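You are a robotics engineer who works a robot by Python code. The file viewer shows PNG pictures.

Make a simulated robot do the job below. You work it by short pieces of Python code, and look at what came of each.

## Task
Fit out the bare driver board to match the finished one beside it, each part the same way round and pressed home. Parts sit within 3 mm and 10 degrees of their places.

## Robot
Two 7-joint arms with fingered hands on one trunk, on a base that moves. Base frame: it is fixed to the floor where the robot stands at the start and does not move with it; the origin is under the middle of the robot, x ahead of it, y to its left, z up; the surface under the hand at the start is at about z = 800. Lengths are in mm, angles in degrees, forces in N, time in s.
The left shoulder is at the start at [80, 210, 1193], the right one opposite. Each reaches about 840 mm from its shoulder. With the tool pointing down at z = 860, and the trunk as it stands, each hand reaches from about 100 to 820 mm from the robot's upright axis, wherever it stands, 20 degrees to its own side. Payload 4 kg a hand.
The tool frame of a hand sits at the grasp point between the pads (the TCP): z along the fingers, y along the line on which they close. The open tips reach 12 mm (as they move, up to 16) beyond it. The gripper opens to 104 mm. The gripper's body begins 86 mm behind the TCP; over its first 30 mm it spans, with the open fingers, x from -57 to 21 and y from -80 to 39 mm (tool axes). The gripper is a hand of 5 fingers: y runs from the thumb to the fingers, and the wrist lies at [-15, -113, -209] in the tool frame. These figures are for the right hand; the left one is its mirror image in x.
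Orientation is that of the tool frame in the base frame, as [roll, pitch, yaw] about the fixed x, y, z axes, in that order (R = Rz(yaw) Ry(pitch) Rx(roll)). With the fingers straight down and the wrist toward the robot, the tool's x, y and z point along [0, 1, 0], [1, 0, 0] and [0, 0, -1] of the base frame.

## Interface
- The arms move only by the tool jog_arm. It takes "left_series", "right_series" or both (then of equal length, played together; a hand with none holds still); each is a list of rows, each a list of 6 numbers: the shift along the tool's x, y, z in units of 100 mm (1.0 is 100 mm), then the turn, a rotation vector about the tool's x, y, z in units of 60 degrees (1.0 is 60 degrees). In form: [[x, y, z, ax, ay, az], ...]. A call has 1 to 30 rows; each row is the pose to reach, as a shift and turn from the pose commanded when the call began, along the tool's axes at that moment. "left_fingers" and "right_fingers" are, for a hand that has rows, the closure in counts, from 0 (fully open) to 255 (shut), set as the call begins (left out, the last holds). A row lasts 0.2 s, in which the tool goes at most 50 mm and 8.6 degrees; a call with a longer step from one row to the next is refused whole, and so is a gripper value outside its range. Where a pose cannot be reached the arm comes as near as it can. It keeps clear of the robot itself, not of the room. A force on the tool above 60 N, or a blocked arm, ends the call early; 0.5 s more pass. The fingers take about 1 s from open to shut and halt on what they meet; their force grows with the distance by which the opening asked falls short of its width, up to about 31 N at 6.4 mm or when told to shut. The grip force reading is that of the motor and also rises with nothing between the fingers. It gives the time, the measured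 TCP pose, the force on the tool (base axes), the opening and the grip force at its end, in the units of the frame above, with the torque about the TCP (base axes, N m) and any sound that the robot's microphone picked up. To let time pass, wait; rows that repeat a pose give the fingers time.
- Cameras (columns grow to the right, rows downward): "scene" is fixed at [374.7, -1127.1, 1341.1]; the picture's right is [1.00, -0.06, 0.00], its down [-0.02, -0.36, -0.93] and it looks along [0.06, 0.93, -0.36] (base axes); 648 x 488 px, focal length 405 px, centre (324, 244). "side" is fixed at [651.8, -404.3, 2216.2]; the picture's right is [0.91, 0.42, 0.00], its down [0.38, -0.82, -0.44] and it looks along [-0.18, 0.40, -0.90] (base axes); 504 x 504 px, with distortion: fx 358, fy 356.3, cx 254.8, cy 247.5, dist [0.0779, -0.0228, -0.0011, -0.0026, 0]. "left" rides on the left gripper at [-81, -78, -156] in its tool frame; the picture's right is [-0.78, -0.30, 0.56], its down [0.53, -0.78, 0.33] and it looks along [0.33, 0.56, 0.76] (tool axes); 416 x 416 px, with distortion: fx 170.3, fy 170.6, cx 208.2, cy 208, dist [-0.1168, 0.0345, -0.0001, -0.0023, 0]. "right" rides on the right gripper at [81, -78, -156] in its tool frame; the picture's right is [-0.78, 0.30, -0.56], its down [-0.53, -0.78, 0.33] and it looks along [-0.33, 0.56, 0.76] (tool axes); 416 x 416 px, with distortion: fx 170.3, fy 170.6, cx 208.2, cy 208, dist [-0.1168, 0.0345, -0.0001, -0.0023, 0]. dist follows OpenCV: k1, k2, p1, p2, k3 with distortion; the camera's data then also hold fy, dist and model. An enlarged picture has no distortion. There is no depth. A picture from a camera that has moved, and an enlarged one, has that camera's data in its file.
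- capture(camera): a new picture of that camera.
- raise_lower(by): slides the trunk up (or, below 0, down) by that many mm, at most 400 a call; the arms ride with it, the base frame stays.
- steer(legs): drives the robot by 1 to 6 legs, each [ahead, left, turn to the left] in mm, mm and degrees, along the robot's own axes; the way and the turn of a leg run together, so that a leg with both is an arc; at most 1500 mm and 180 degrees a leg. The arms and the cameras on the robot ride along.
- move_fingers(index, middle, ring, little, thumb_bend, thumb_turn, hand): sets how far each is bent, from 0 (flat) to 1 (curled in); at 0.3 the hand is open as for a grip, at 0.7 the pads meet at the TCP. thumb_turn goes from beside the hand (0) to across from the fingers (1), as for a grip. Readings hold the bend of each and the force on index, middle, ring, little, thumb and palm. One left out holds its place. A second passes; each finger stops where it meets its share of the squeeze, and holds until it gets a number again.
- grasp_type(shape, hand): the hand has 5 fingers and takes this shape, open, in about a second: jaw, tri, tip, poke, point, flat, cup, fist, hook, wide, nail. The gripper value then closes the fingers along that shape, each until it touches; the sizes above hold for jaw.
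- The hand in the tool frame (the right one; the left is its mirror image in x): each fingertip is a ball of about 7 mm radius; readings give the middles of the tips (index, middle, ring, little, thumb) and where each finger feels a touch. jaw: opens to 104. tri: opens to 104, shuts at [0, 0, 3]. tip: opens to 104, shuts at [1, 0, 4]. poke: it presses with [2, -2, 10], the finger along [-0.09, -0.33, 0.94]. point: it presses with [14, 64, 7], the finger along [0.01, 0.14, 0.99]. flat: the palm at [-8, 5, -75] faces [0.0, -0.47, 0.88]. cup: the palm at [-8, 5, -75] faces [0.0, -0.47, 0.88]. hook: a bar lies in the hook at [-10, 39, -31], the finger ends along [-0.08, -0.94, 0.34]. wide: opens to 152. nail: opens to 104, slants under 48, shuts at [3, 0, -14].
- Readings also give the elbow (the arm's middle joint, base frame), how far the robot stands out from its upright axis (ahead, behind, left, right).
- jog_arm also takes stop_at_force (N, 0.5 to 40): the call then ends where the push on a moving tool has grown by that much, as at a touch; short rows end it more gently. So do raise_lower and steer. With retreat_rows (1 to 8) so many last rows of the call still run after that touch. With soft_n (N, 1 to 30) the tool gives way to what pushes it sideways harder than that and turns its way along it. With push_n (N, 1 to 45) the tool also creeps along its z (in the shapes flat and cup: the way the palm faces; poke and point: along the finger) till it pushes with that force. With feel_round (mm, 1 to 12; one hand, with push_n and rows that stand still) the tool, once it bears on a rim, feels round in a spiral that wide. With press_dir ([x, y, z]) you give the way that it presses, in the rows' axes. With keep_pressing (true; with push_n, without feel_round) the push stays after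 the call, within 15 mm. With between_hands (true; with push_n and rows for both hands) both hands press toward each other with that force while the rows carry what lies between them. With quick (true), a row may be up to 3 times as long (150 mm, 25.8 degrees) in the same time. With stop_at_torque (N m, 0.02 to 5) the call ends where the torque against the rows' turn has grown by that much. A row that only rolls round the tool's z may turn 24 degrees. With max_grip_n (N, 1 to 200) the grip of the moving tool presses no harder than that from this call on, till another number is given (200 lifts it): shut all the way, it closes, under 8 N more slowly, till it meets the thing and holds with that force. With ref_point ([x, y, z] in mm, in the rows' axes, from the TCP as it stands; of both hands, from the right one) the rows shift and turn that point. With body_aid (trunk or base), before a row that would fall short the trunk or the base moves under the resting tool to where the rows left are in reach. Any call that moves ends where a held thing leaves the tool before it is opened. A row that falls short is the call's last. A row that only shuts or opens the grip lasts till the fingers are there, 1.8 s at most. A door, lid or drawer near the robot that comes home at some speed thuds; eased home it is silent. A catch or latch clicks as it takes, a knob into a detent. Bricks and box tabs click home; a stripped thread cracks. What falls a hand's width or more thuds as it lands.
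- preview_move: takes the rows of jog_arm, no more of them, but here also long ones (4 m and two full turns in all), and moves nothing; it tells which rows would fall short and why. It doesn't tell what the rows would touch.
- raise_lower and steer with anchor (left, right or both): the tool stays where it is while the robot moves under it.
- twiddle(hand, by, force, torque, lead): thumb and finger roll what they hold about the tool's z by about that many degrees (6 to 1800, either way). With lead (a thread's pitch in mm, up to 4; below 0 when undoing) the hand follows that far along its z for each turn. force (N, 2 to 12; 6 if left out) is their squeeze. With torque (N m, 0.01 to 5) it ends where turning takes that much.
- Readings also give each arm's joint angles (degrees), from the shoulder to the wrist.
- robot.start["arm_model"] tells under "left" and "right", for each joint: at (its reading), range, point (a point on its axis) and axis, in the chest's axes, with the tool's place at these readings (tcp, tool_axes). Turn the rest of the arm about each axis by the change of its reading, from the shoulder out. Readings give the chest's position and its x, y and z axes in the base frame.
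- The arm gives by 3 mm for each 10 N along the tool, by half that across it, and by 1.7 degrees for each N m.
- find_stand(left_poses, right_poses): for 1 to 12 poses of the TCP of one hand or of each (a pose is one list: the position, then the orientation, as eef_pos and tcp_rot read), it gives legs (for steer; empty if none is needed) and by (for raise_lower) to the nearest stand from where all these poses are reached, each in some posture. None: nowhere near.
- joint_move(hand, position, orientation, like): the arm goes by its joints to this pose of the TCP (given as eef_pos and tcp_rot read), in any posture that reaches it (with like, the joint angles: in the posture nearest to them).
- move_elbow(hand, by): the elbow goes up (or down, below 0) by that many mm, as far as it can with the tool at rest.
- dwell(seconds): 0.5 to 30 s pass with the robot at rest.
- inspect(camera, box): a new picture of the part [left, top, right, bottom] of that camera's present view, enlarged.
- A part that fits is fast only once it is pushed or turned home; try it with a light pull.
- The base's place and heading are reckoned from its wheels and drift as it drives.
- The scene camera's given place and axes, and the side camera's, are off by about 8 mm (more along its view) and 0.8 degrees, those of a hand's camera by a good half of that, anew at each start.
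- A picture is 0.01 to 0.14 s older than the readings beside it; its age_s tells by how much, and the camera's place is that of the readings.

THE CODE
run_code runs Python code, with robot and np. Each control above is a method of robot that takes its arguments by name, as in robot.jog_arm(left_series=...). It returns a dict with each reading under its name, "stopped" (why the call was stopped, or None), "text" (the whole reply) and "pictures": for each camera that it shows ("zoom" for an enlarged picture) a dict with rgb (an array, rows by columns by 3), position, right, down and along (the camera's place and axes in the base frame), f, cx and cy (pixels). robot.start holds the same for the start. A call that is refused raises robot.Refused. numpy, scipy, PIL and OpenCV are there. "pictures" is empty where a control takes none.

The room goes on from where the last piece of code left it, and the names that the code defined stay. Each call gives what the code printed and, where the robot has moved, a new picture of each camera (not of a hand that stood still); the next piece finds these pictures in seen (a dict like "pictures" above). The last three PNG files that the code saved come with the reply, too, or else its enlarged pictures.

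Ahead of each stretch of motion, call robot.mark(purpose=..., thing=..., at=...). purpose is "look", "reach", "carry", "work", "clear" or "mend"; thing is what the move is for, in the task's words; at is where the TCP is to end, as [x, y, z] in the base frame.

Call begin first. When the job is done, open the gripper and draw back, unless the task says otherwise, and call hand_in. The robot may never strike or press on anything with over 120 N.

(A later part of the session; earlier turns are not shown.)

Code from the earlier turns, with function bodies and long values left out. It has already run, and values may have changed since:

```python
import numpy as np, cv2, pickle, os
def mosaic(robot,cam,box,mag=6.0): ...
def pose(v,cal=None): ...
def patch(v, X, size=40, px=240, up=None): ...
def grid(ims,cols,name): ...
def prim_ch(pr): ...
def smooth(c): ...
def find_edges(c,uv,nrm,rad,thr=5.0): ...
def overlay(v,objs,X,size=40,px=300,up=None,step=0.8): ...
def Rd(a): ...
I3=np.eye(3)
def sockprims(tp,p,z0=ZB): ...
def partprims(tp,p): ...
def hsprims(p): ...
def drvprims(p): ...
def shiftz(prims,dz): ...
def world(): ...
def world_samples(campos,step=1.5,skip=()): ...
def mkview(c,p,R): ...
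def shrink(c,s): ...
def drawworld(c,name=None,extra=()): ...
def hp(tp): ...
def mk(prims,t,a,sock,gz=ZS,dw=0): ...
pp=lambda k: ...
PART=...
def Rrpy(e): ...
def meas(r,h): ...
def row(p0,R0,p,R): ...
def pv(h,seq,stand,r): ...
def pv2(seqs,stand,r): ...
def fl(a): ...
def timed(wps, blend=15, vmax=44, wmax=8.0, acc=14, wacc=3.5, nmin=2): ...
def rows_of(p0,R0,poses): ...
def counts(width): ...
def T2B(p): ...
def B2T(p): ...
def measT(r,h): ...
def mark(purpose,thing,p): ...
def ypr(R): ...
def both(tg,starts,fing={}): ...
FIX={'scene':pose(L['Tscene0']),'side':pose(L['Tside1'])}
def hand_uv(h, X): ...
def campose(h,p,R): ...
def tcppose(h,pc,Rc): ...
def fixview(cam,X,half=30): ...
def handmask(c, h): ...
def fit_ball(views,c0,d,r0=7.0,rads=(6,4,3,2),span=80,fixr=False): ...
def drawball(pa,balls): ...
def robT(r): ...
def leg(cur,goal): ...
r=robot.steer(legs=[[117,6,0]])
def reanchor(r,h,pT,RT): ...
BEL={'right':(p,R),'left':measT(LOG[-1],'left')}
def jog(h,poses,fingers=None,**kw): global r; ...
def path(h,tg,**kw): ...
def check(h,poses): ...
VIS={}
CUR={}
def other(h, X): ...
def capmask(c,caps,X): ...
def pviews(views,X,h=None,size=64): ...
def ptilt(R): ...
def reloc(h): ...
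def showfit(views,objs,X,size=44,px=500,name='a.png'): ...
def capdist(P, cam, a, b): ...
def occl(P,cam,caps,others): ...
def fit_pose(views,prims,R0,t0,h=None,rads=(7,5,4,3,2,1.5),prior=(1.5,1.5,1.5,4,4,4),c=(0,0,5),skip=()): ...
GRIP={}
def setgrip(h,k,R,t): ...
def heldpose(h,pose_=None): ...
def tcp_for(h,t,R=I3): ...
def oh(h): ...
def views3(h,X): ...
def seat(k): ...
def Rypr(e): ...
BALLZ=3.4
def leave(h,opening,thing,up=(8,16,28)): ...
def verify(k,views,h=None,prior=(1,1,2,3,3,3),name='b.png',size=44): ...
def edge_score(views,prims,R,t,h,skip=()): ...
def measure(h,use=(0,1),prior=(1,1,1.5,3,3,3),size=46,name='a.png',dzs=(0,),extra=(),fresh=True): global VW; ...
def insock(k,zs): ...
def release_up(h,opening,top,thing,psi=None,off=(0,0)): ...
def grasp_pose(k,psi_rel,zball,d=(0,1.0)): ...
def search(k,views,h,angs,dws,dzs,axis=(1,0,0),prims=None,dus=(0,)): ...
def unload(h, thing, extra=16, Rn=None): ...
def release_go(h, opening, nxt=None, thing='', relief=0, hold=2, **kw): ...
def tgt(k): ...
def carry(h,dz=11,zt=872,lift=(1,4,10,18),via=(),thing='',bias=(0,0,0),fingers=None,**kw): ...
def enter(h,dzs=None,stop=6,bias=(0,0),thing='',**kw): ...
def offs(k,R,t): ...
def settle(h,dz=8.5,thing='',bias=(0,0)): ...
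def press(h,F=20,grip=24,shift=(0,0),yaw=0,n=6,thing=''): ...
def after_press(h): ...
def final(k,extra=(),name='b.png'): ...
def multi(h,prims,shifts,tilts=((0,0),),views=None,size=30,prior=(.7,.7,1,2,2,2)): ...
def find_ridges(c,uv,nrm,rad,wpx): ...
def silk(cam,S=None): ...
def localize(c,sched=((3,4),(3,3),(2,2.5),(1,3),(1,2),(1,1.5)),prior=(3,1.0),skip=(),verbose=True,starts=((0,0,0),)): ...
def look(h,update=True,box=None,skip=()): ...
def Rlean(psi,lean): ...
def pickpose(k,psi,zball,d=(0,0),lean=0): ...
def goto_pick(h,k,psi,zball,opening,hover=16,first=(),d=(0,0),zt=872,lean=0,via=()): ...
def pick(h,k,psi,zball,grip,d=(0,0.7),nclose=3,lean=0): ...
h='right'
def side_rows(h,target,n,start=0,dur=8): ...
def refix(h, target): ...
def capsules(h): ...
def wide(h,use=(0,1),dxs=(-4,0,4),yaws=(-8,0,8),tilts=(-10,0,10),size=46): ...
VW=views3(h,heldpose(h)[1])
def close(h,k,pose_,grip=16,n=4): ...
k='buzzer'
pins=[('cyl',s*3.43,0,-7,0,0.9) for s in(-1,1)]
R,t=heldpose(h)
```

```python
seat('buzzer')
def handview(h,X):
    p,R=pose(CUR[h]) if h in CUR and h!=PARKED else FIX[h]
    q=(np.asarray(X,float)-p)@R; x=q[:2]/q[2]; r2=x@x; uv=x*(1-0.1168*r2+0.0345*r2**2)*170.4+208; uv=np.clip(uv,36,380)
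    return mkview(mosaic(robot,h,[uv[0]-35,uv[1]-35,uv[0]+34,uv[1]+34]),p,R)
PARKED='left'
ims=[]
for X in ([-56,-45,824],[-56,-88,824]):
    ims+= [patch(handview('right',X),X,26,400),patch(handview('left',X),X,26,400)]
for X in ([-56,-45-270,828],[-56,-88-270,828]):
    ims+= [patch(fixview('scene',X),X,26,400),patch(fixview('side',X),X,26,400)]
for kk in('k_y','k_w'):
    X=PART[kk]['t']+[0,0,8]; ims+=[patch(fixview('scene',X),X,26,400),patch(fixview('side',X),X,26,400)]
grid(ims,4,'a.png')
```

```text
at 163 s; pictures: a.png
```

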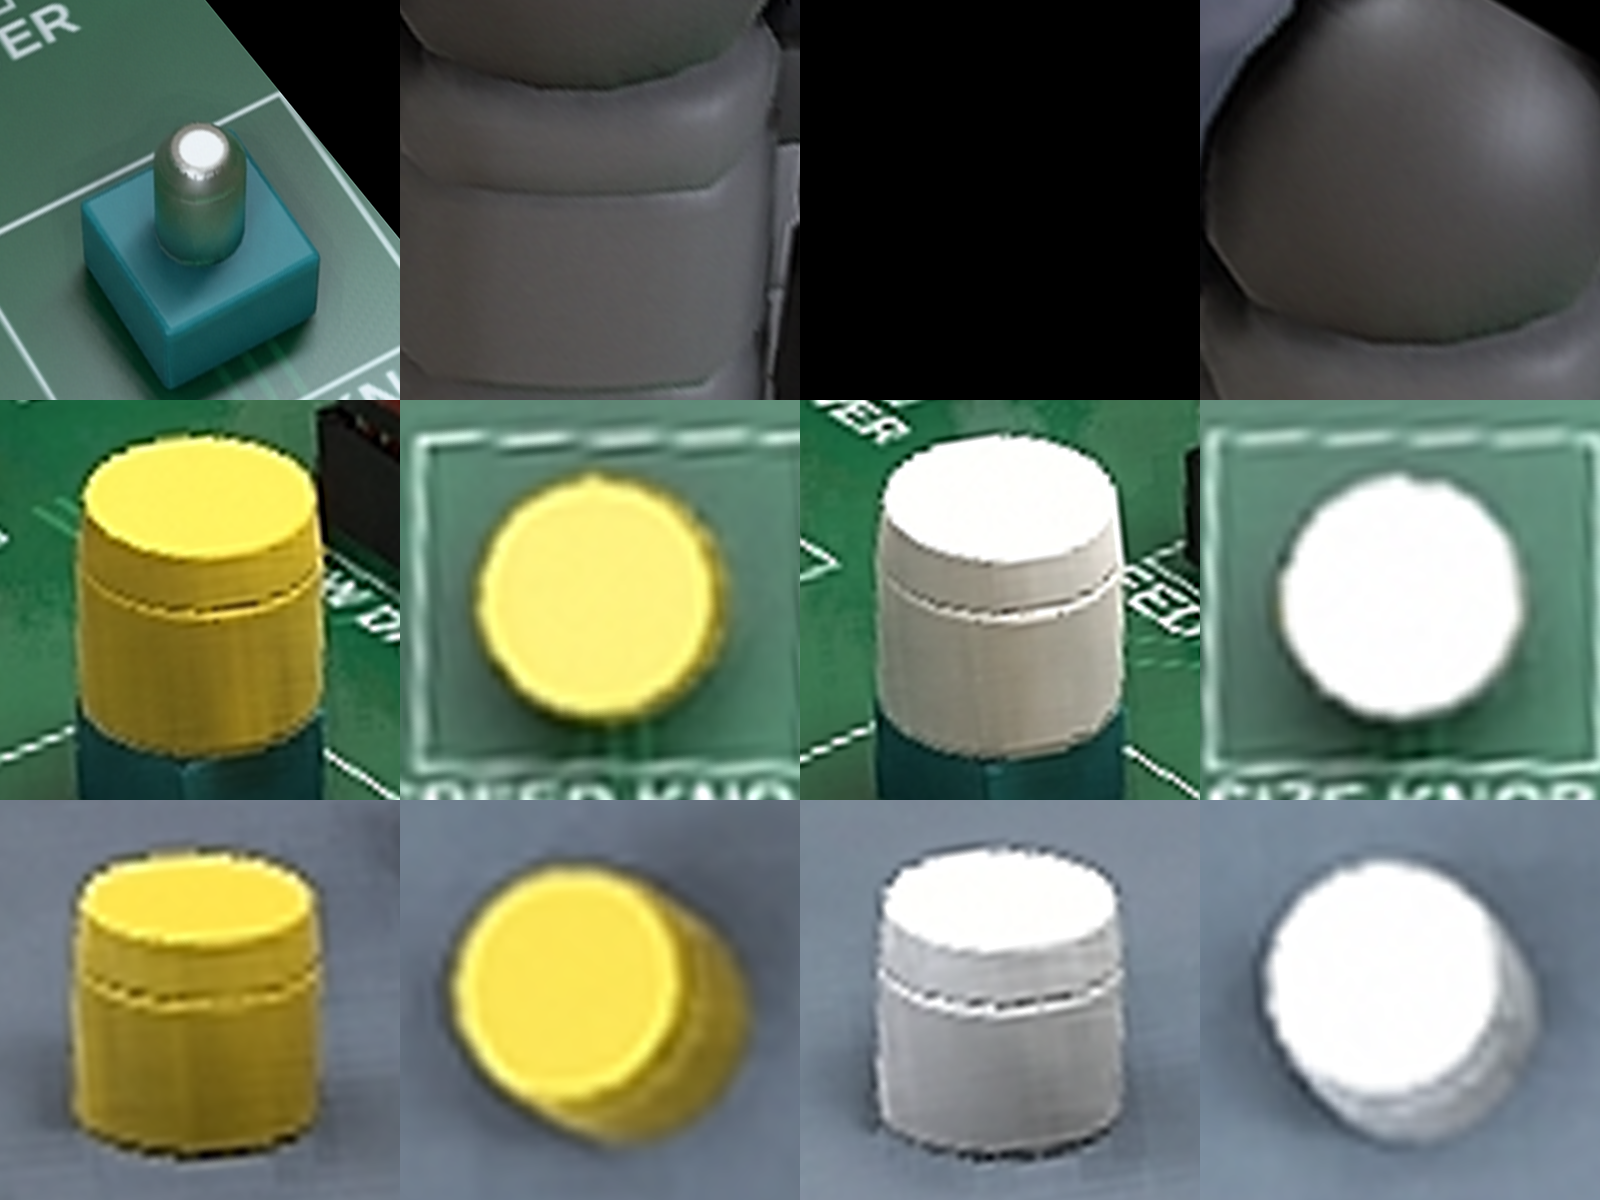

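```python
def caps_at(h,p,R,width):
    sx=1 if h=='right' else -1; gap=width+14.2
    ti=np.array([0,gap/2,4.0]); tt=np.array([0,-gap/2,2.7]); a=np.radians(np.interp(gap,[15,40,70],[36,27,12]))
    di=ti+17*np.array([0,np.sin(a),-np.cos(a)]); dt=tt+22*np.array([0,-np.sin(a-.05),-np.cos(a-.05)])
    C=[(ti,di,7.8),(di-[4,0,0],di+[4,0,0],8.5),(di,di+[2*sx,8,-22],8.5),(tt,dt,8.6),(dt-[5,0,0],dt+[5,0,0],10),(dt,np.array([0,-36,-55]),11)]
    return [(p+R@a,p+R@b,r) for a,b,r in C]
def pdist(P,pr):
    c,hs=prim_ch(pr); o=np.abs(P-c)
    if pr[0] in('box','rect'): d=np.maximum(o-hs,0); return np.linalg.norm(d,axis=1)
    return np.hypot(np.maximum(np.hypot(o[:,0],o[:,1])-hs[0],0),np.maximum(o[:,2]-hs[2],0))
def clearance(h,p,R,width,skip=(),assume=()):
    out=[]; W=[o for o in world() if o[3] not in skip and o[3]!='edge']+[(PART[k]['prims'],I3,PART[k]['goal'],k+'@goal') for k in assume]
    for prims,Ro,t,nm in W:
        if np.hypot(*(t[:2]-p[:2]))>90 or (np.hypot(*(t[:2]-p[:2]))<6 and nm in('sock','hold')): continue
        best=1e9
        for a,b,r_ in caps_at(h,p,R,width):
            P=(a+(b-a)*np.linspace(0,1,9)[:,None]-t)@Ro
            for pr in prims: best=min(best,pdist(P,pr).min()-r_)
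        out.append((round(best,1),nm,tuple(t[:2].round())))
    return sorted(out)[:3]
def placepose(k,psi,zball,lean=0): 
    R=Rlean(psi,lean); return PART[k]['goal']+[0,0,zball]+R@[0,0,-BALLZ],R
for psi in(0,30,45,60,90):
    print(psi,'pick',clearance(h,*pickpose('k_w',psi,10.3),27,skip=('k_w',)),'\n   place',clearance(h,*placepose('k_w',psi,8),26,skip=('k_w',)))
for psi in(0,30,45,60,90):
    print(psi,'cap3 place',clearance(h,*placepose('cap3',psi,12),24,skip=('cap3',)))
```

```text
0 pick [(np.float64(23.4), 'hold', (np.float64(205.0), np.float64(-215.0))), (np.float64(37.3), 'hold', (np.float64(265.0), np.float64(-215.0))), (np.float64(39.9), 'hold', (np.float64(145.0), np.float64(-215.0)))] 
   place [(np.float64(-1.9), 'hs_b', (np.float64(-18.0), np.float64(-86.0))), (np.float64(2.3), 'd_w', (np.float64(-18.0), np.float64(-84.0))), (np.float64(3.8), 'sock', (np.float64(-18.0), np.float64(-84.0)))]
30 pick [(np.float64(13.4), 'hold', (np.float64(205.0), np.float64(-215.0))), (np.float64(35.0), 'hold', (np.float64(145.0), np.float64(-215.0))), (np.float64(49.9), 'hold', (np.float64(265.0), np.float64(-215.0)))] 
   place [(np.float64(0.1), 'hs_b', (np.float64(-18.0), np.float64(-86.0))), (np.float64(4.9), 'd_w', (np.float64(-18.0), np.float64(-84.0))), (np.float64(6.0), 'sock', (np.float64(-18.0), np.float64(-84.0)))]
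45 pick [(np.float64(8.2), 'hold', (np.float64(205.0), np.float64(-215.0))), (np.float64(35.3), 'hold', (np.float64(145.0), np.float64(-215.0))), (np.float64(57.1), 'hold', (np.float64(265.0), np.float64(-215.0)))] 
   place [(np.float64(6.2), 'hs_b', (np.float64(-18.0), np.float64(-86.0))), (np.float64(8.0), 'd_w', (np.float64(-18.0), np.float64(-84.0))), (np.float64(8.8), 'sock', (np.float64(-18.0), np.float64(-84.0)))]
60 pick [(np.float64(3.9), 'hold', (np.float64(205.0), np.float64(-215.0))), (np.float64(36.7), 'hold', (np.float64(145.0), np.float64(-215.0))), (np.float64(58.1), 'hold', (np.float64(265.0), np.float64(-215.0)))] 
   place [(np.float64(12.5), 'd_w', (np.float64(-18.0), np.float64(-84.0))), (np.float64(12.7), 'sock', (np.float64(-18.0), np.float64(-84.0))), (np.float64(13.2), 'hs_b', (np.float64(-18.0), np.float64(-86.0)))]
90 pick [(np.float64(1.5), 'hold', (np.float64(205.0), np.float64(-215.0))), (np.float64(43.9), 'hold', (np.float64(265.0), np.float64(-215.0))), (np.float64(46.8), 'hold', (np.float64(145.0), np.float64(-215.0)))] 
   place [(np.float64(9.9), 'sock', (np.float64(-56.0), np.float64(-45.0))), (np.float64(22.6), 'sock', (np.float64(-18.0), np.float64(-84.0))), (np.float64(22.8), 'd_w', (np.float64(-18.0), np.float64(-84.0)))]
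0 cap3 place [(np.float64(-0.6), 'hs_b', (np.float64(-18.0), np.float64(-86.0))), (np.float64(3.5), 'd_w', (np.float64(-18.0), np.float64(-84.0))), (np.float64(6.4), 'sock', (np.float64(-18.0), np.float64(-84.0)))]
30 cap3 place [(np.float64(3.1), 'hs_b', (np.float64(-18.0), np.float64(-86.0))), (np.float64(5.5), 'd_w', (np.float64(-18.0), np.float64(-84.0))), (np.float64(7.9), 'sock', (np.float64(-18.0), np.float64(-84.0)))]
45 cap3 place [(np.float64(8.2), 'd_w', (np.float64(-18.0), np.float64(-84.0))), (np.float64(8.4), 'hs_b', (np.float64(-18.0), np.float64(-86.0))), (np.float64(10.1), 'sock', (np.float64(-18.0), np.float64(-84.0)))]
60 cap3 place [(np.float64(12.4), 'd_w', (np.float64(-18.0), np.float64(-84.0))), (np.float64(13.7), 'sock', (np.float64(-18.0), np.float64(-84.0))), (np.float64(14.0), 'hs_b', (np.float64(-18.0), np.float64(-86.0)))]
90 cap3 place [(np.float64(21.7), 'd_w', (np.float64(-18.0), np.float64(-84.0))), (np.float64(22.3), 'sock', (np.float64(-18.0), np.float64(-84.0))), (np.float64(23.8), 'hs_b', (np.float64(-18.0), np.float64(-86.0)))]
at 163 s; pictures: none, as the robot has not moved
```

```python
release_go(h,27,('k_w',45,10.3),'white knob',relief=after_press(h),hold=3,hover=19)
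k='k_w'; g=PART[k]['t']
vs=[CUR[h],fixview('scene',g),reloc('left')]
R,t=verify(k,vs,h,name='a.png',prior=(1,1,0.3,0.5,0.5,0.01)); vs2=final('buzzer')
```

```text
t167.1 n18 stop=None read [ 200.7 -164.5  839.3] [44.9 -0.2 -0.1] F [ 0.3 -0.7  0.5] w 29.1 gf 0.0 ff 0.0,0.0 ["right joints allow a turn about the tool's z of: [170.0, -110.0]"]
look right: [ 201.12 -165.46  837.91] [44.94 -0.21  0.02] off plan [-2.02 -0.49 -0.69] off reading [-0.1 -1.9 -1.2] n 1507 inl 0.61
k_w: moved [ 0.08  0.01 -0.45] yaw,tilt [ 0.   -0.21 -0.11] inl 0.71 sd [0.06 0.04 0.04 0.24 0.29 0.01]
buzzer: moved [ 0.23 -0.05 -0.29] yaw,tilt [-0.01 -0.68  2.02] inl 0.75 sd [0.04 0.08 0.05 0.5  0.51 3.  ]
at 167 s; pictures: scene, right, side, a.png, b.png
```

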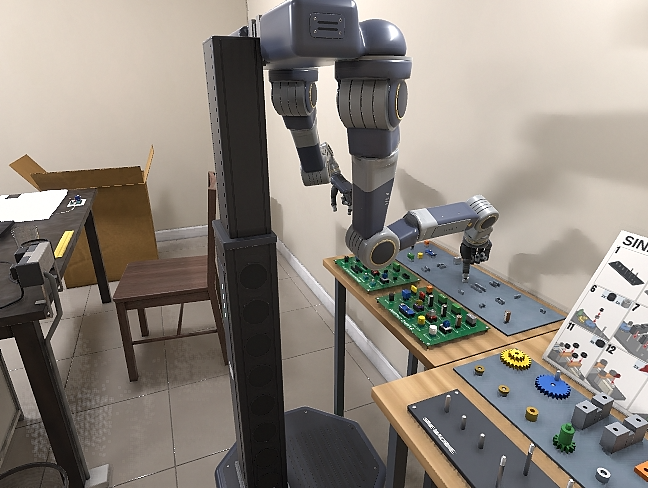

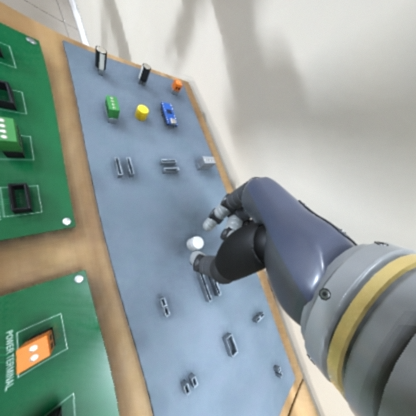

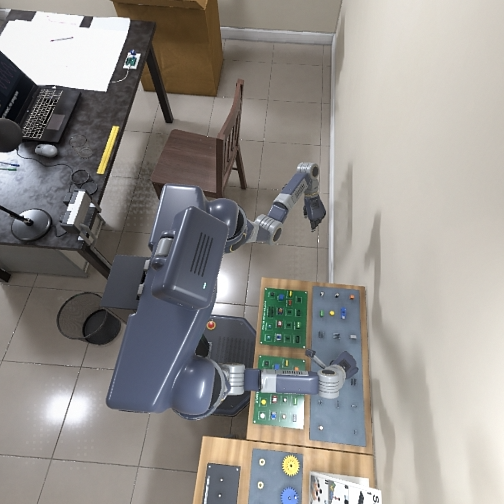

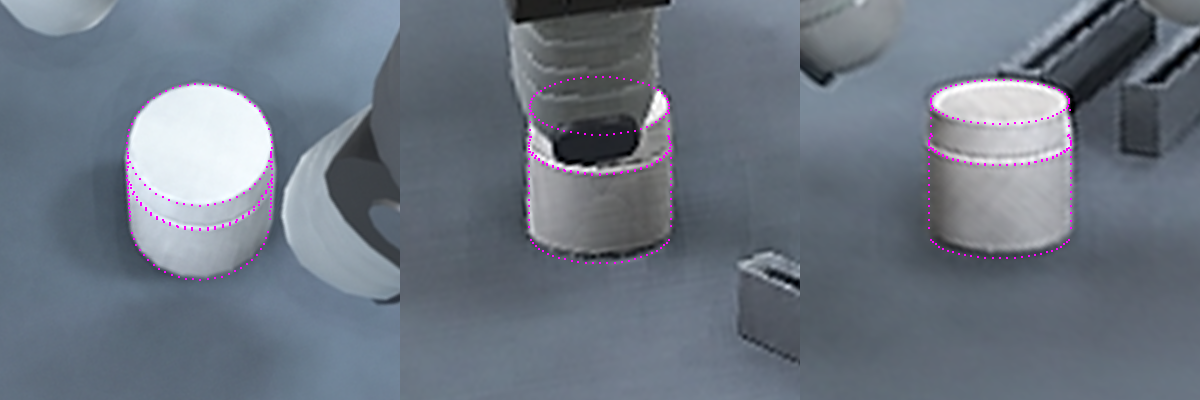

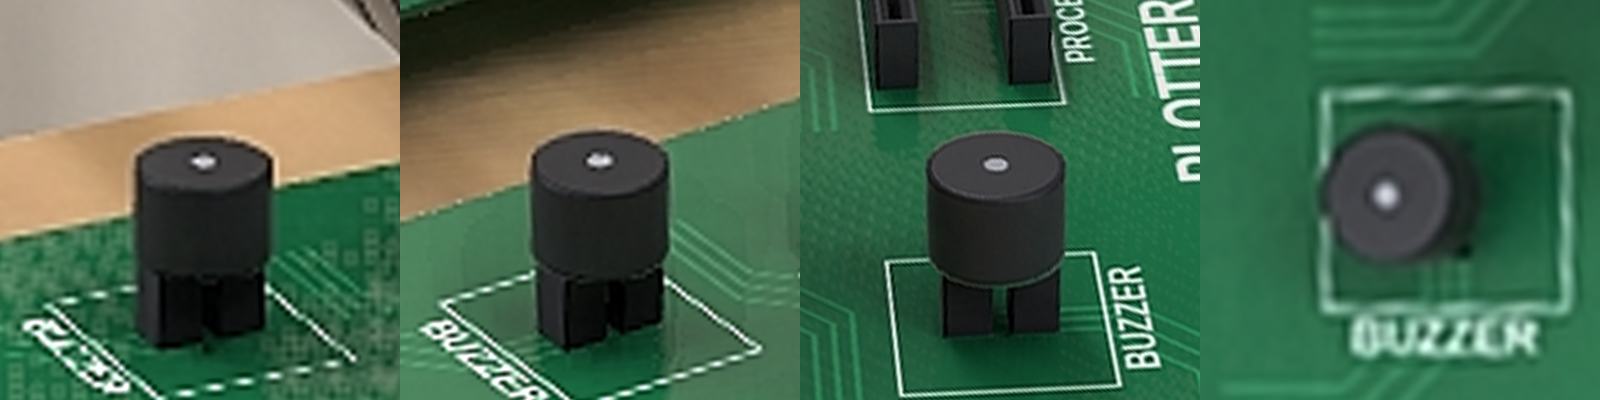

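```python
def lower(h,k,psi,zball,d,thing,lean=0):
    pg,Rg=pickpose(k,psi,zball,d,lean); p,R=BEL[h]; mark('reach',thing,pg)
    ps=timed([(p,R),(np.r_[pg[:2],p[2]-3],Rg),(pg,Rg)],blend=3,acc=5,nmin=3); jog(h,ps); look(h)
    e=VIS[h][1].T@(PART[k]['t']-VIS[h][0]); print('part in tool',e.round(2),r[h+'_fingertips'][0],r[h+'_fingertips'][4]); return pg,Rg
pg,Rg=lower(h,k,45,10,(-0.3,1),'white knob')
if np.linalg.norm(VIS[h][0]-pg)<2: 
    close(h,k,(pg,Rg),16); measure(h,use=(0,1),prior=(1,1,1.5,3,3,0.01))
```

```text
t168.2 n4 stop=None read [ 203.1 -163.6  819.5] [45.   0.1  0. ] F [1.  0.5 0.8] w 29.1 gf 0.0 ff 0.1,0.1 ["right joints allow a turn about the tool's z of: [160.0, -90.0]"]
look right: [ 203.95 -164.89  818.69] [44.99 -0.03  0.06] off plan [-0.11 -0.41 -0.61] off reading [ 0.3 -2.3 -0.6] n 1181 inl 0.65
part in tool [ 0.5  -0.63 12.79] [-0.5, 21.1, 3.7] [0.1, -20.9, 3.5]
t169.5 n4 stop=None read [ 203.3 -165.4  819.3] [44.9  0.   0. ] F [0.4 0.7 0.2] w 15.0 gf 15.9 ff 11.8,11.7 ["right joints allow a turn about the tool's z of: [160.0, -90.0]"]
look right: [ 203.74 -164.64  819.36] [44.97 -0.06  0.02] off plan [-0.31 -0.17  0.06] off reading [-0.  -0.2  0.3] n 1194 inl 0.64
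[0.8, 12.8, 3.5] [0.2, -11.6, 2.1] [[0.0, 8.4, 2.1], None, None, None, [0.5, -7.0, 2.4]]
k_w: off goal [260.28 -75.55 -14.04] yaw,tilt [ 0.   -0.64 -0.15] score 0.66 inl 0.73 in tool [ 0.39  1.13 13.  ] change [ 0.2   1.81 -0.46]
at 169 s; pictures: scene, right, side, a.png
```

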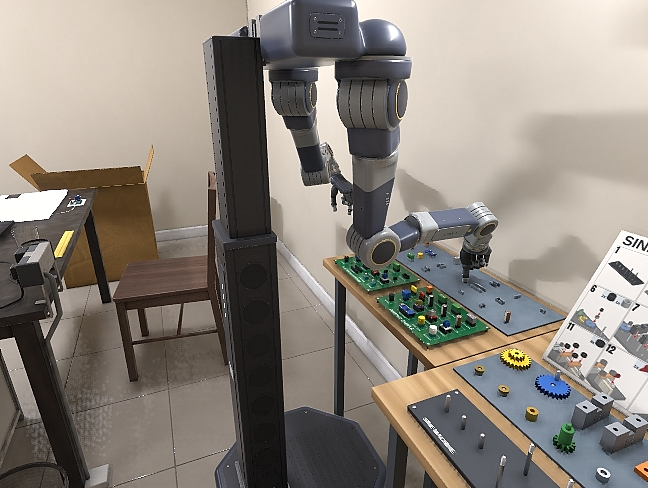

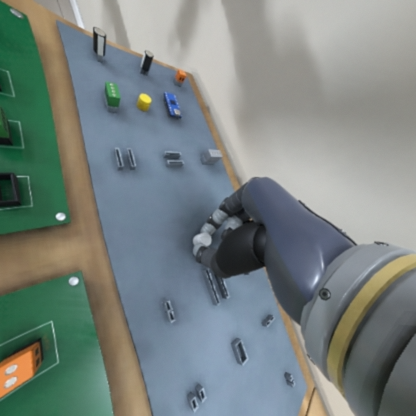

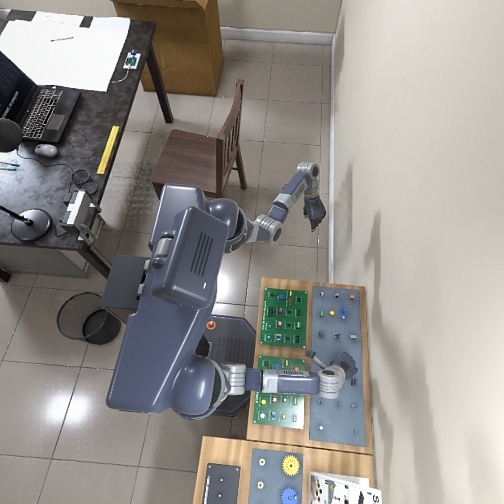

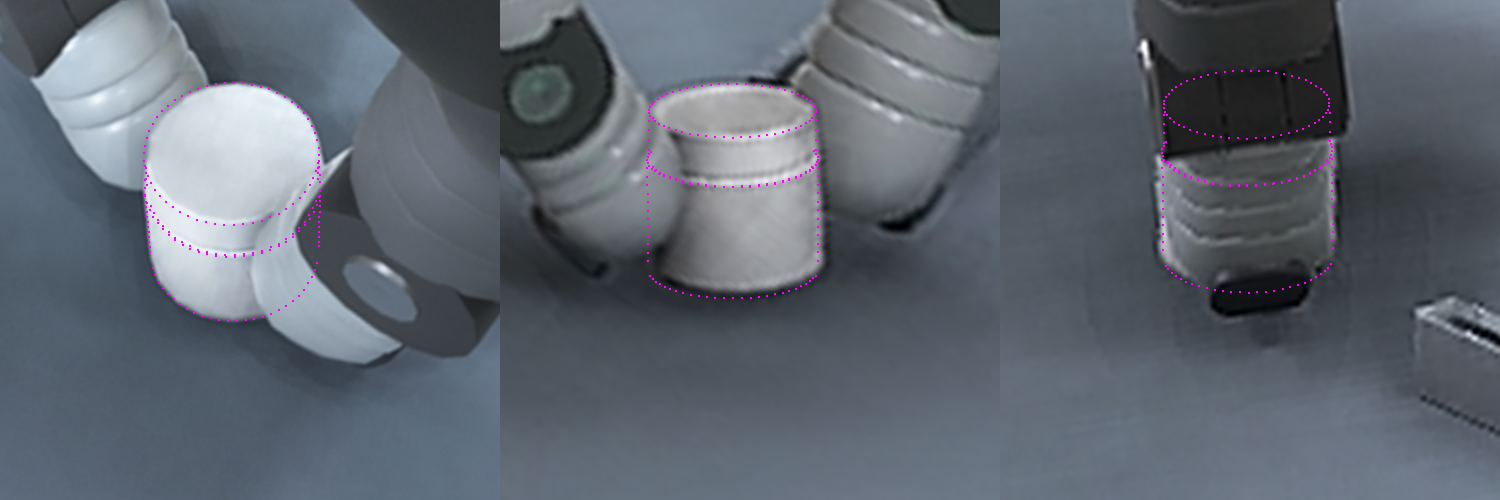

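```python
carry(h,dz=14,zt=872,lift=(3,10,20),thing='white knob',bias=(-2,-0.5,0)); print(r['right_fingertips'][0],r['right_fingertips'][4]); measure(h,use=(0,1),prior=(1,1,1.5,3,3,0.01));
```

```text
t172.5 n13 stop=None read [-59.6 -89.8 848.3] [44.9 -0.2  0.6] F [ 1.4 -0.6  0.4] w 14.4 gf 16.0 ff 13.9,14.0 ["right joints allow a turn about the tool's z of: [90.0, -110.0]"]
look right: [-58.66 -89.02 848.07] [44.86 -0.2   0.6 ] off plan [-0.16  0.71  0.68] off reading [ 0.4 -0.2 -0. ] n 3556 inl 0.68
[3.6, 13.0, 4.2] [4.1, -10.8, 1.7]
k_w: off goal [-1.93  0.43 15.18] yaw,tilt [-0.1   0.89  0.68] score 0.08 inl 0.62 in tool [ 0.38  1.5  12.5 ] change [-0.01  0.36 -0.5 ]
at 173 s; pictures: scene, right, side, a.png
```

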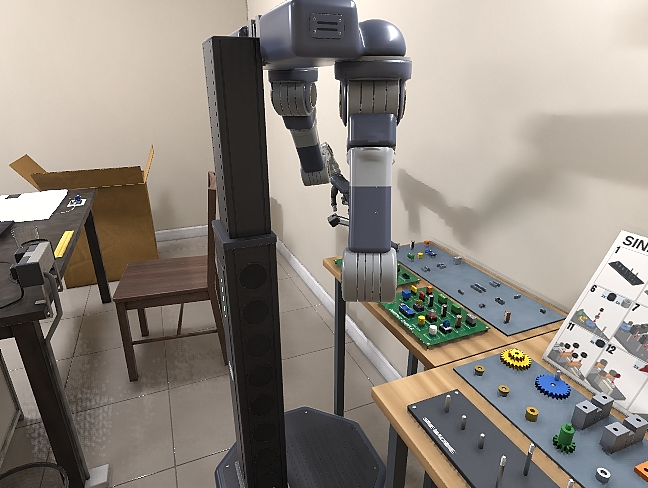

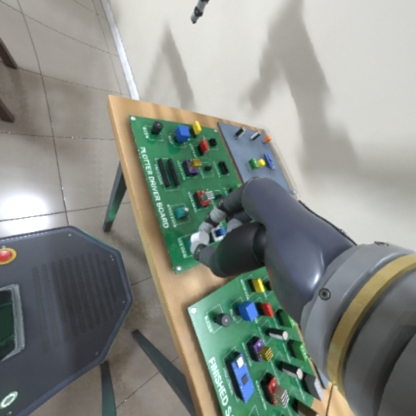

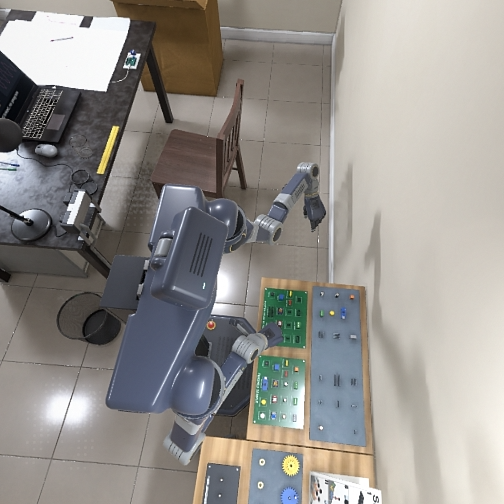

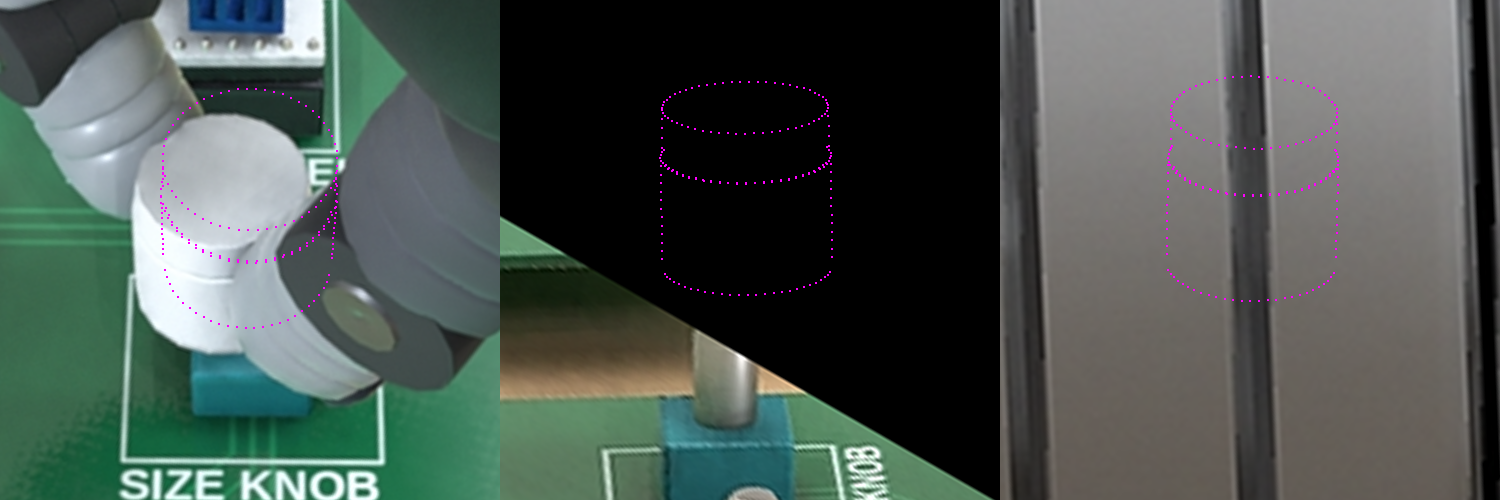

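```python
print(hand_uv('left',[heldpose(h)[1],heldpose(h)[1]+[0,0,16]]))
LBOX=[150,0,340,190]
def reloc(h):
    box=LBOX if h=='left' else RBOX
    c=mosaic(robot,h,box); v=localize(handmask(mkview(c,*FIX[h]),h),prior=(2,0.3),verbose=False); FIX[h]=pose(v); BEL[h]=tcppose(h,*FIX[h]); return v
VW=views3(h,heldpose(h)[1]); R0,t0=heldpose(h); Rt=VIS[h][1]
measure(h,use=(0,1),prior=(1.5,1.5,1.5,3,3,0.01),fresh=False,extra=[(R0,t0+Rt@[dx,0,dz]) for dx in(2,3.5,5) for dz in(-1,0,1)]);
```

```text
[[286.91323518   3.48513357]
 [286.0780689   -8.52906112]]
k_w: off goal [-4.95  2.95 15.04] yaw,tilt [-0.09  1.13  5.29] score 0.35 inl 0.67 in tool [ 4.3   1.13 12.68] change [ 3.92 -0.36  0.19]
at 173 s; pictures: a.png
```

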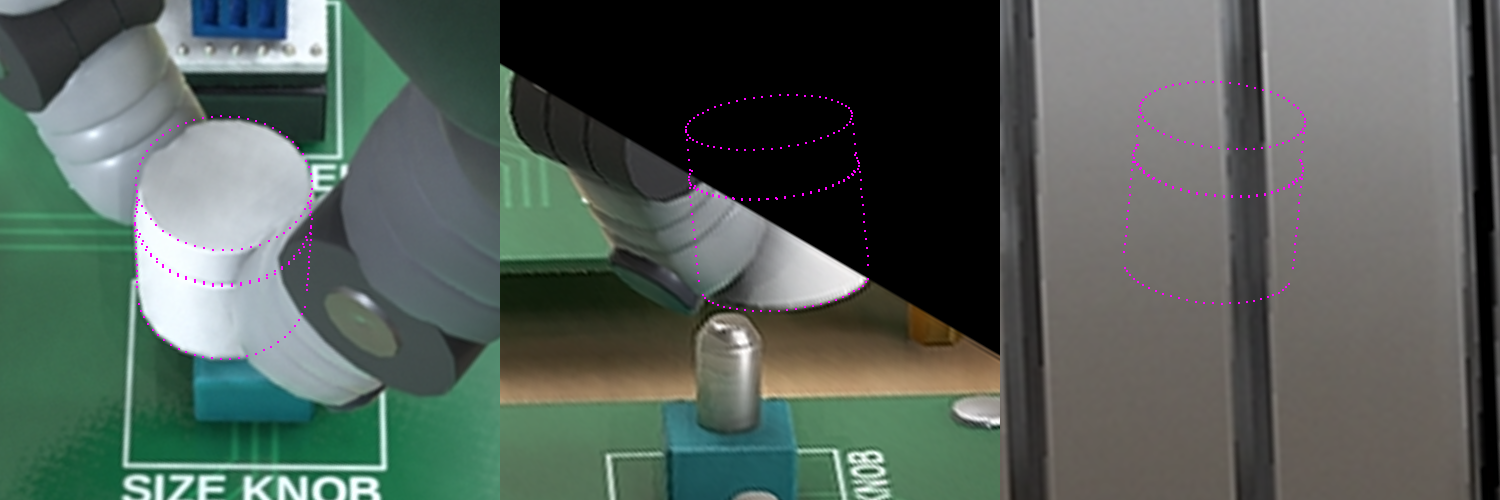

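```python
def bring(h,dz,thing,acc=5,bias=(0,0)):
    k=GRIP[h][0]; Rg_,g=tgt(k)
    ps=timed([BEL[h],tcp_for(h,g+[bias[0],bias[1],dz],Rg_)],acc=acc,nmin=2); check(h,ps)
    mark('carry',thing,ps[-1][0]); jog(h,ps); look(h); print(r[h+'_fingertips'][0],r[h+'_fingertips'][4])
def xs(h,dxs=(-4,-2,2,4)):
    R0,t0=heldpose(h); return [(R0,t0+VIS[h][1]@[dx,0,0]) for dx in dxs]
bring(h,11.8,'white knob'); measure(h,use=(0,1),prior=(1.5,1.5,1.5,3,3,0.01),extra=xs(h));
```

```text
t173.7 n5 stop=None read [-54.8 -93.9 844.6] [45.1 -3.2 -3.8] F [-0.4  0.6  0.6] w 14.0 gf 15.4 ff 13.2,13.1 ["right joints allow a turn about the tool's z of: [90.0, -120.0]"]
look right: [-54.74 -91.35 844.66] [45.07 -3.12 -3.79] off plan [ 0.14  0.37 -0.41] off reading [-0.4  1.6  0.3] n 3922 inl 0.68
[2.9, 13.0, 2.7] [3.1, -13.2, 2.0]
k_w: off goal [ 0.79 -0.59 11.5 ] yaw,tilt [-0.06  0.09 -1.86] score 0.43 inl 0.65 in tool [ 3.13  0.92 12.64] change [-1.17 -0.21 -0.04]
at 174 s; pictures: scene, right, side, a.png
```

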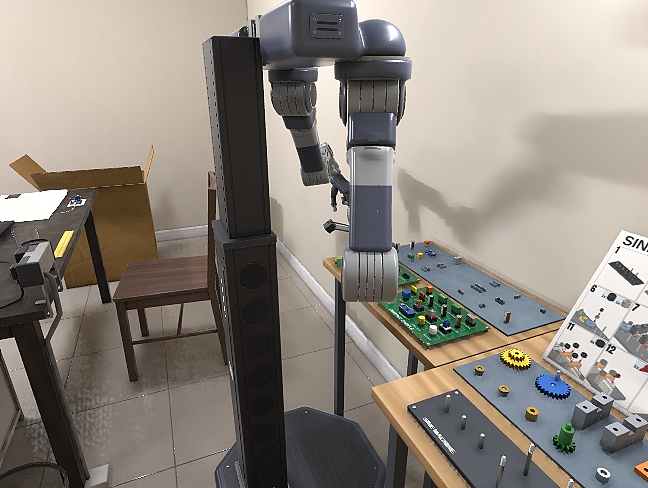

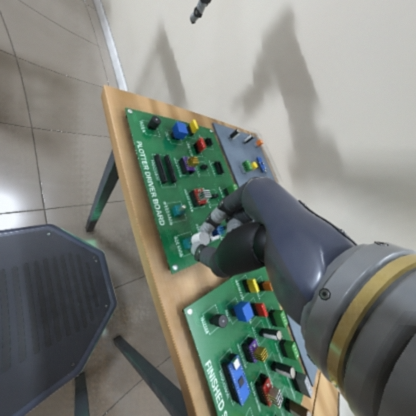

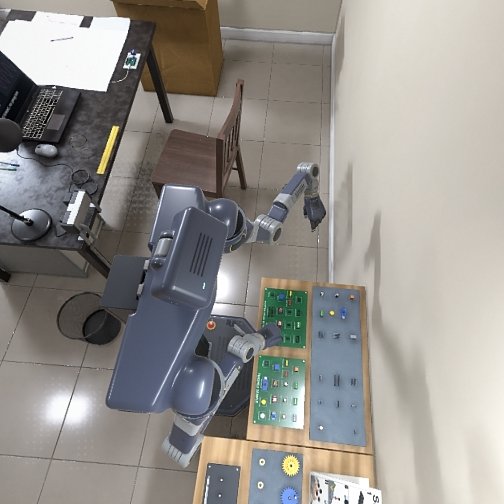

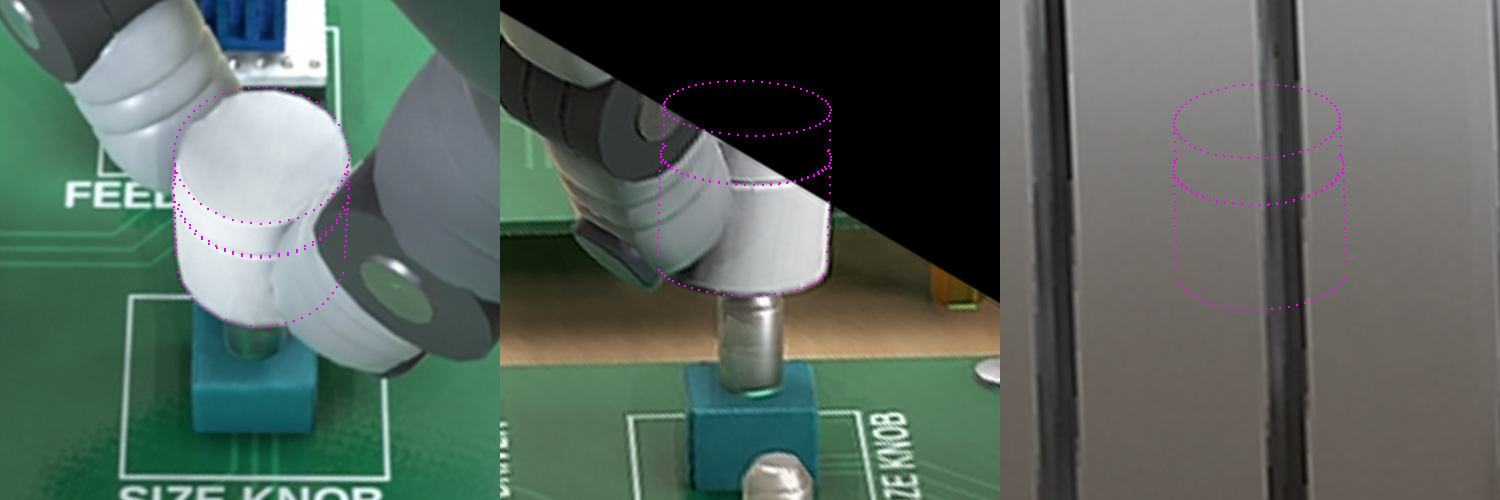

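```python
enter(h,dzs=[10.5,9,7.5,6,4.5],stop=5,thing='white knob'); print(r['right_fingertips'][0],r['right_fingertips'][4]); measure(h,use=(0,1),prior=(1.5,1.5,1.5,3,3,0.01),extra=insock(k,(4.5,6,7.5,9)));
```

```text
t175.1 n5 stop=None read [-55.3 -92.2 837.2] [44.9 -1.6 -2.7] F [0.  0.4 0. ] w 14.0 gf 15.9 ff 13.4,13.2 ["right joints allow a turn about the tool's z of: [90.0, -120.0]"]
look right: [-55.05 -90.96 837.55] [45.03 -1.58 -2.74] off plan [ 0.06 -0.22 -0.08] off reading [-0.2  0.2  0.6] n 3560 inl 0.68
[2.9, 13.0, 2.7] [3.1, -13.2, 2.0]
k_w: off goal [-0.25 -0.01  4.31] yaw,tilt [-0.03  1.58  1.51] score 0.56 inl 0.67 in tool [ 3.54  0.88 12.71] change [ 0.42 -0.05  0.07]
at 175 s; pictures: scene, right, side, a.png
```

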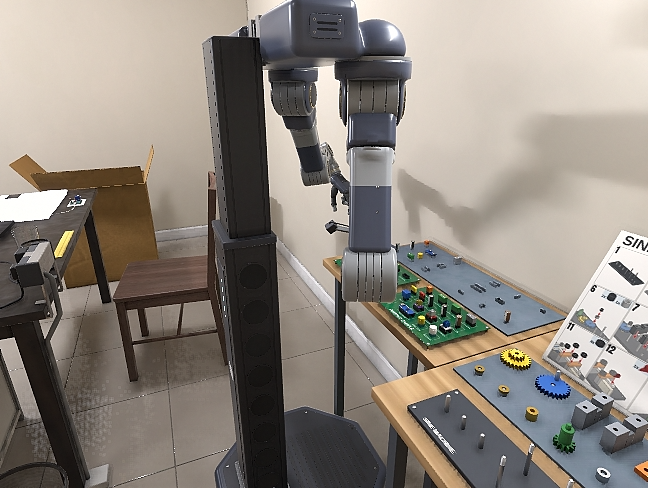

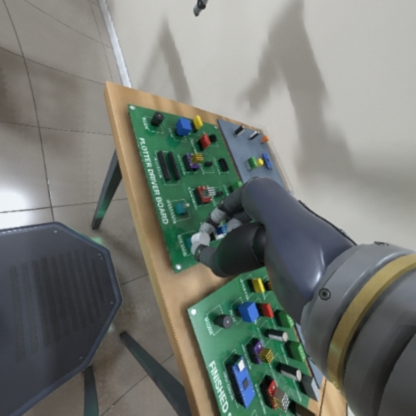

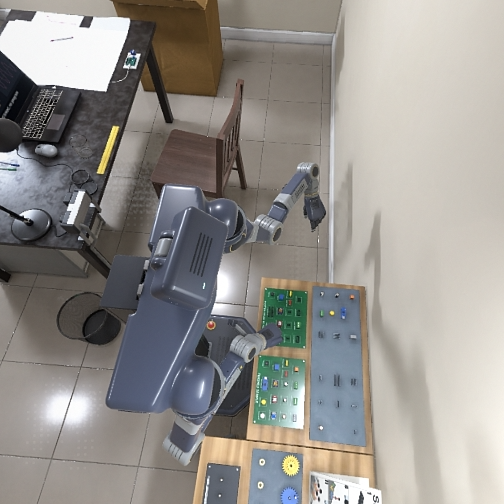

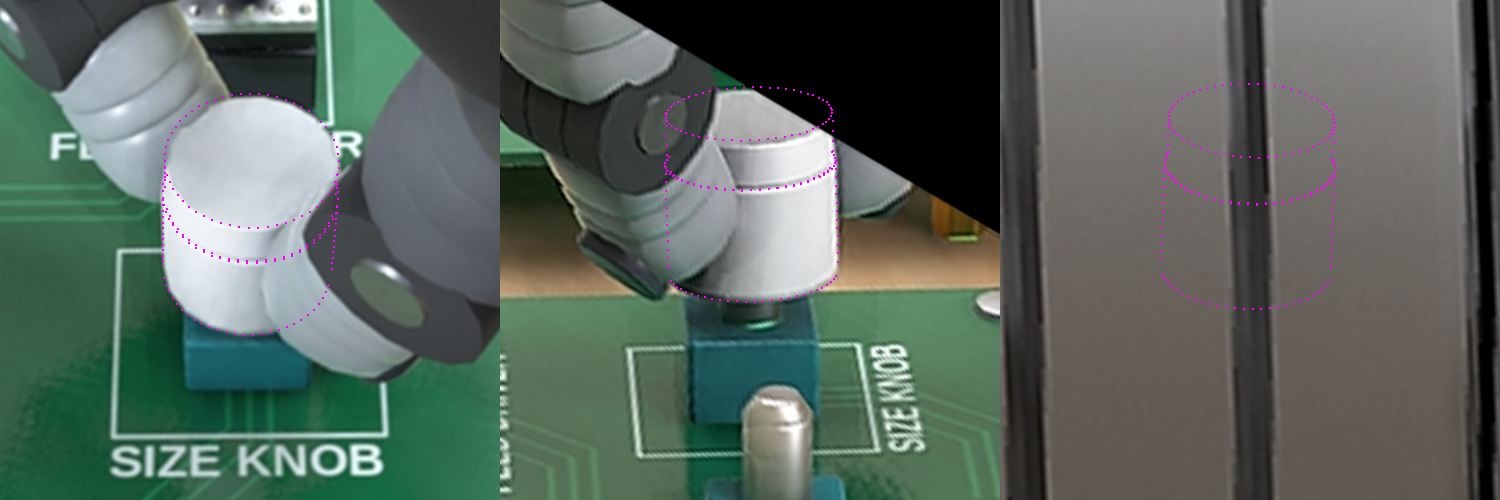

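```python
press(h,18,22,(-0.3,-0.7),0,n=7,thing='white knob'); print(r['right_fingertips'][0],r['right_fingertips'][4]); measure(h,use=(0,1),prior=(1.5,1.5,1.5,3,3,0.01),extra=insock(k,(-0.5,1,2,4)));
```

```text
t176.9 n7 stop=None read [-55.4 -89.7 827.7] [45.1 -2.4 -2.5] F [-2.6 -1.8 16.7] w 14.5 gf 22.1 ff 21.2,24.5 ["right joints allow a turn about the tool's z of: [100.0, -130.0]", 'heard: snap']
look right: [-55.2  -89.11 828.62] [45.21 -2.34 -2.56] off plan [ 0.21  2.33 -9.02] off reading [-0.3 -0.4  1.1] n 3185 inl 0.69
[0.9, 10.2, 3.0] [1.1, -12.4, 1.9]
k_w: off goal [ 0.15  0.15 -0.15] yaw,tilt [0.   1.31 0.23] score 0.62 inl 0.60 in tool [1.71 0.09 8.31] change [-1.83 -0.78 -4.4 ]
at 177 s; pictures: scene, right, side, a.png
```

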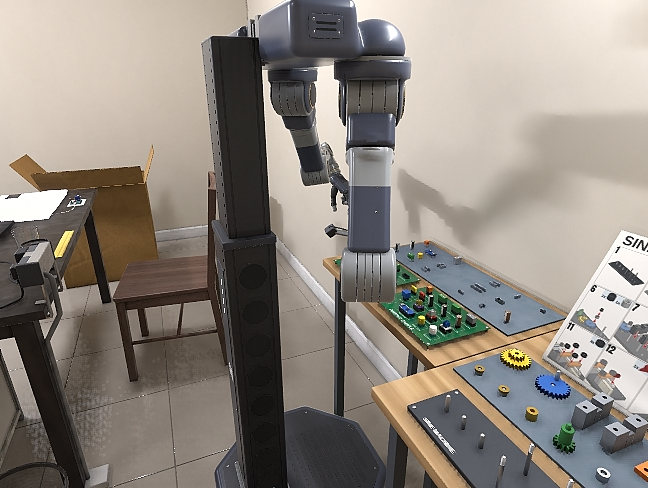

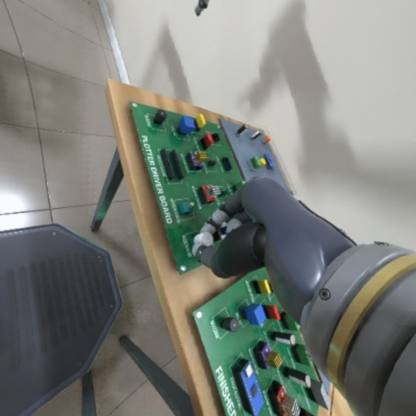

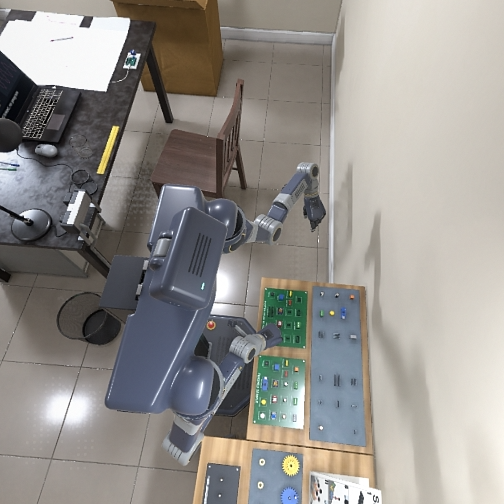

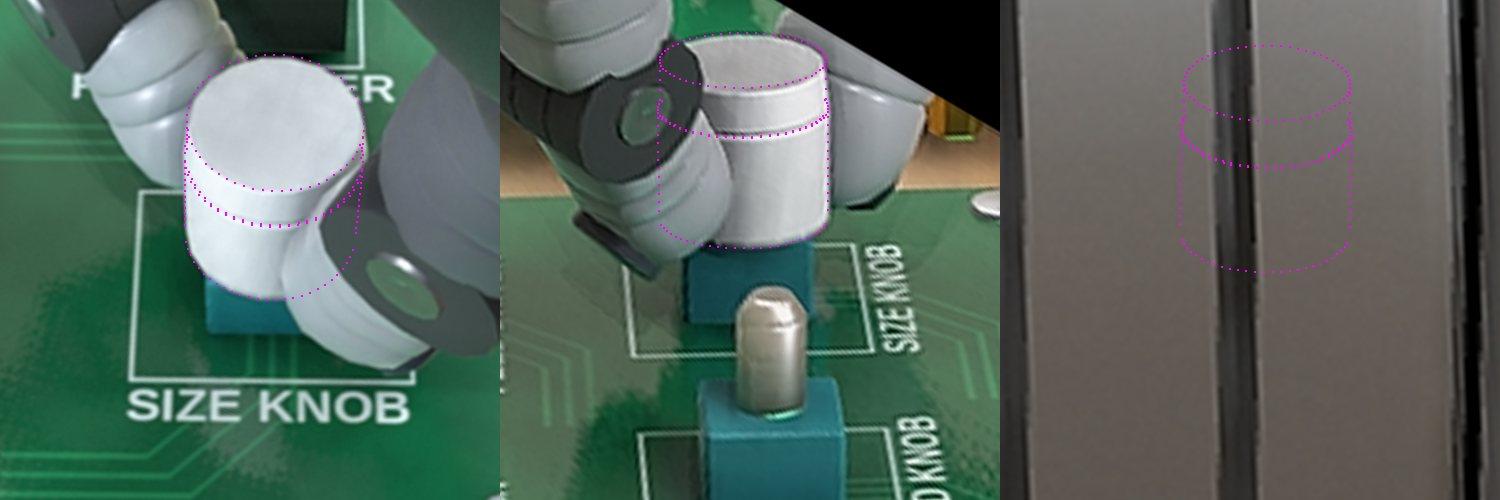

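```python
seat('k_w')
release_go(h,27,('cap3',45,9),'brown capacitor',relief=after_press(h),hold=3,hover=26,zt=874)
k='cap3'; g=PART[k]['t']
vs=[CUR[h],fixview('scene',g),reloc('left')]
R,t=verify(k,vs[:2],h,name='a.png',prior=(1,1,1,2,2,0.01)); vs2=final('k_w')
ims=[patch(handview('right',g+[0,0,10]),g+[0,0,10],34,400),patch(vs[1],g+[0,0,10],34,400)]
for kk in('cap3','cap2','cap1'):
    s=PART[kk]['goal']+[0,-270,10]; ims.append(patch(fixview('scene',s),s,34,400))
s=PART['cap3']['goal']+[0,-270,10]; ims.append(patch(handview('right',s),s,34,400))
grid(ims,3,'c.png')
```

```text
t180.9 n18 stop=None read [ 144.6 -378.3  853.4] [45.1 -0.1 -0. ] F [ 0.   0.  -1.8] w 29.3 gf 0.1 ff 0.1,0.0 ["right joints allow a turn about the tool's z of: [250.0, -20.0]"]
look right: [ 144.53 -376.21  852.47] [45.14 -0.1  -0.03] off plan [-0.47 -1.21 -0.23] off reading [-0.5  1.1 -0.7] n 1901 inl 0.72
cap3: moved [ 0.41  0.38 -0.33] yaw,tilt [-0.02  1.09 -1.58] inl 0.59 sd [0.1  0.05 0.14 0.22 0.31 0.01]
k_w: moved [-0.06  0.07 -0.  ] yaw,tilt [-0.01 -0.08 -0.06] inl 0.65 sd [0.05 0.08 0.03 0.3  0.3  3.  ]
at 181 s; pictures: scene, right, side, a.png, b.png, c.png
```

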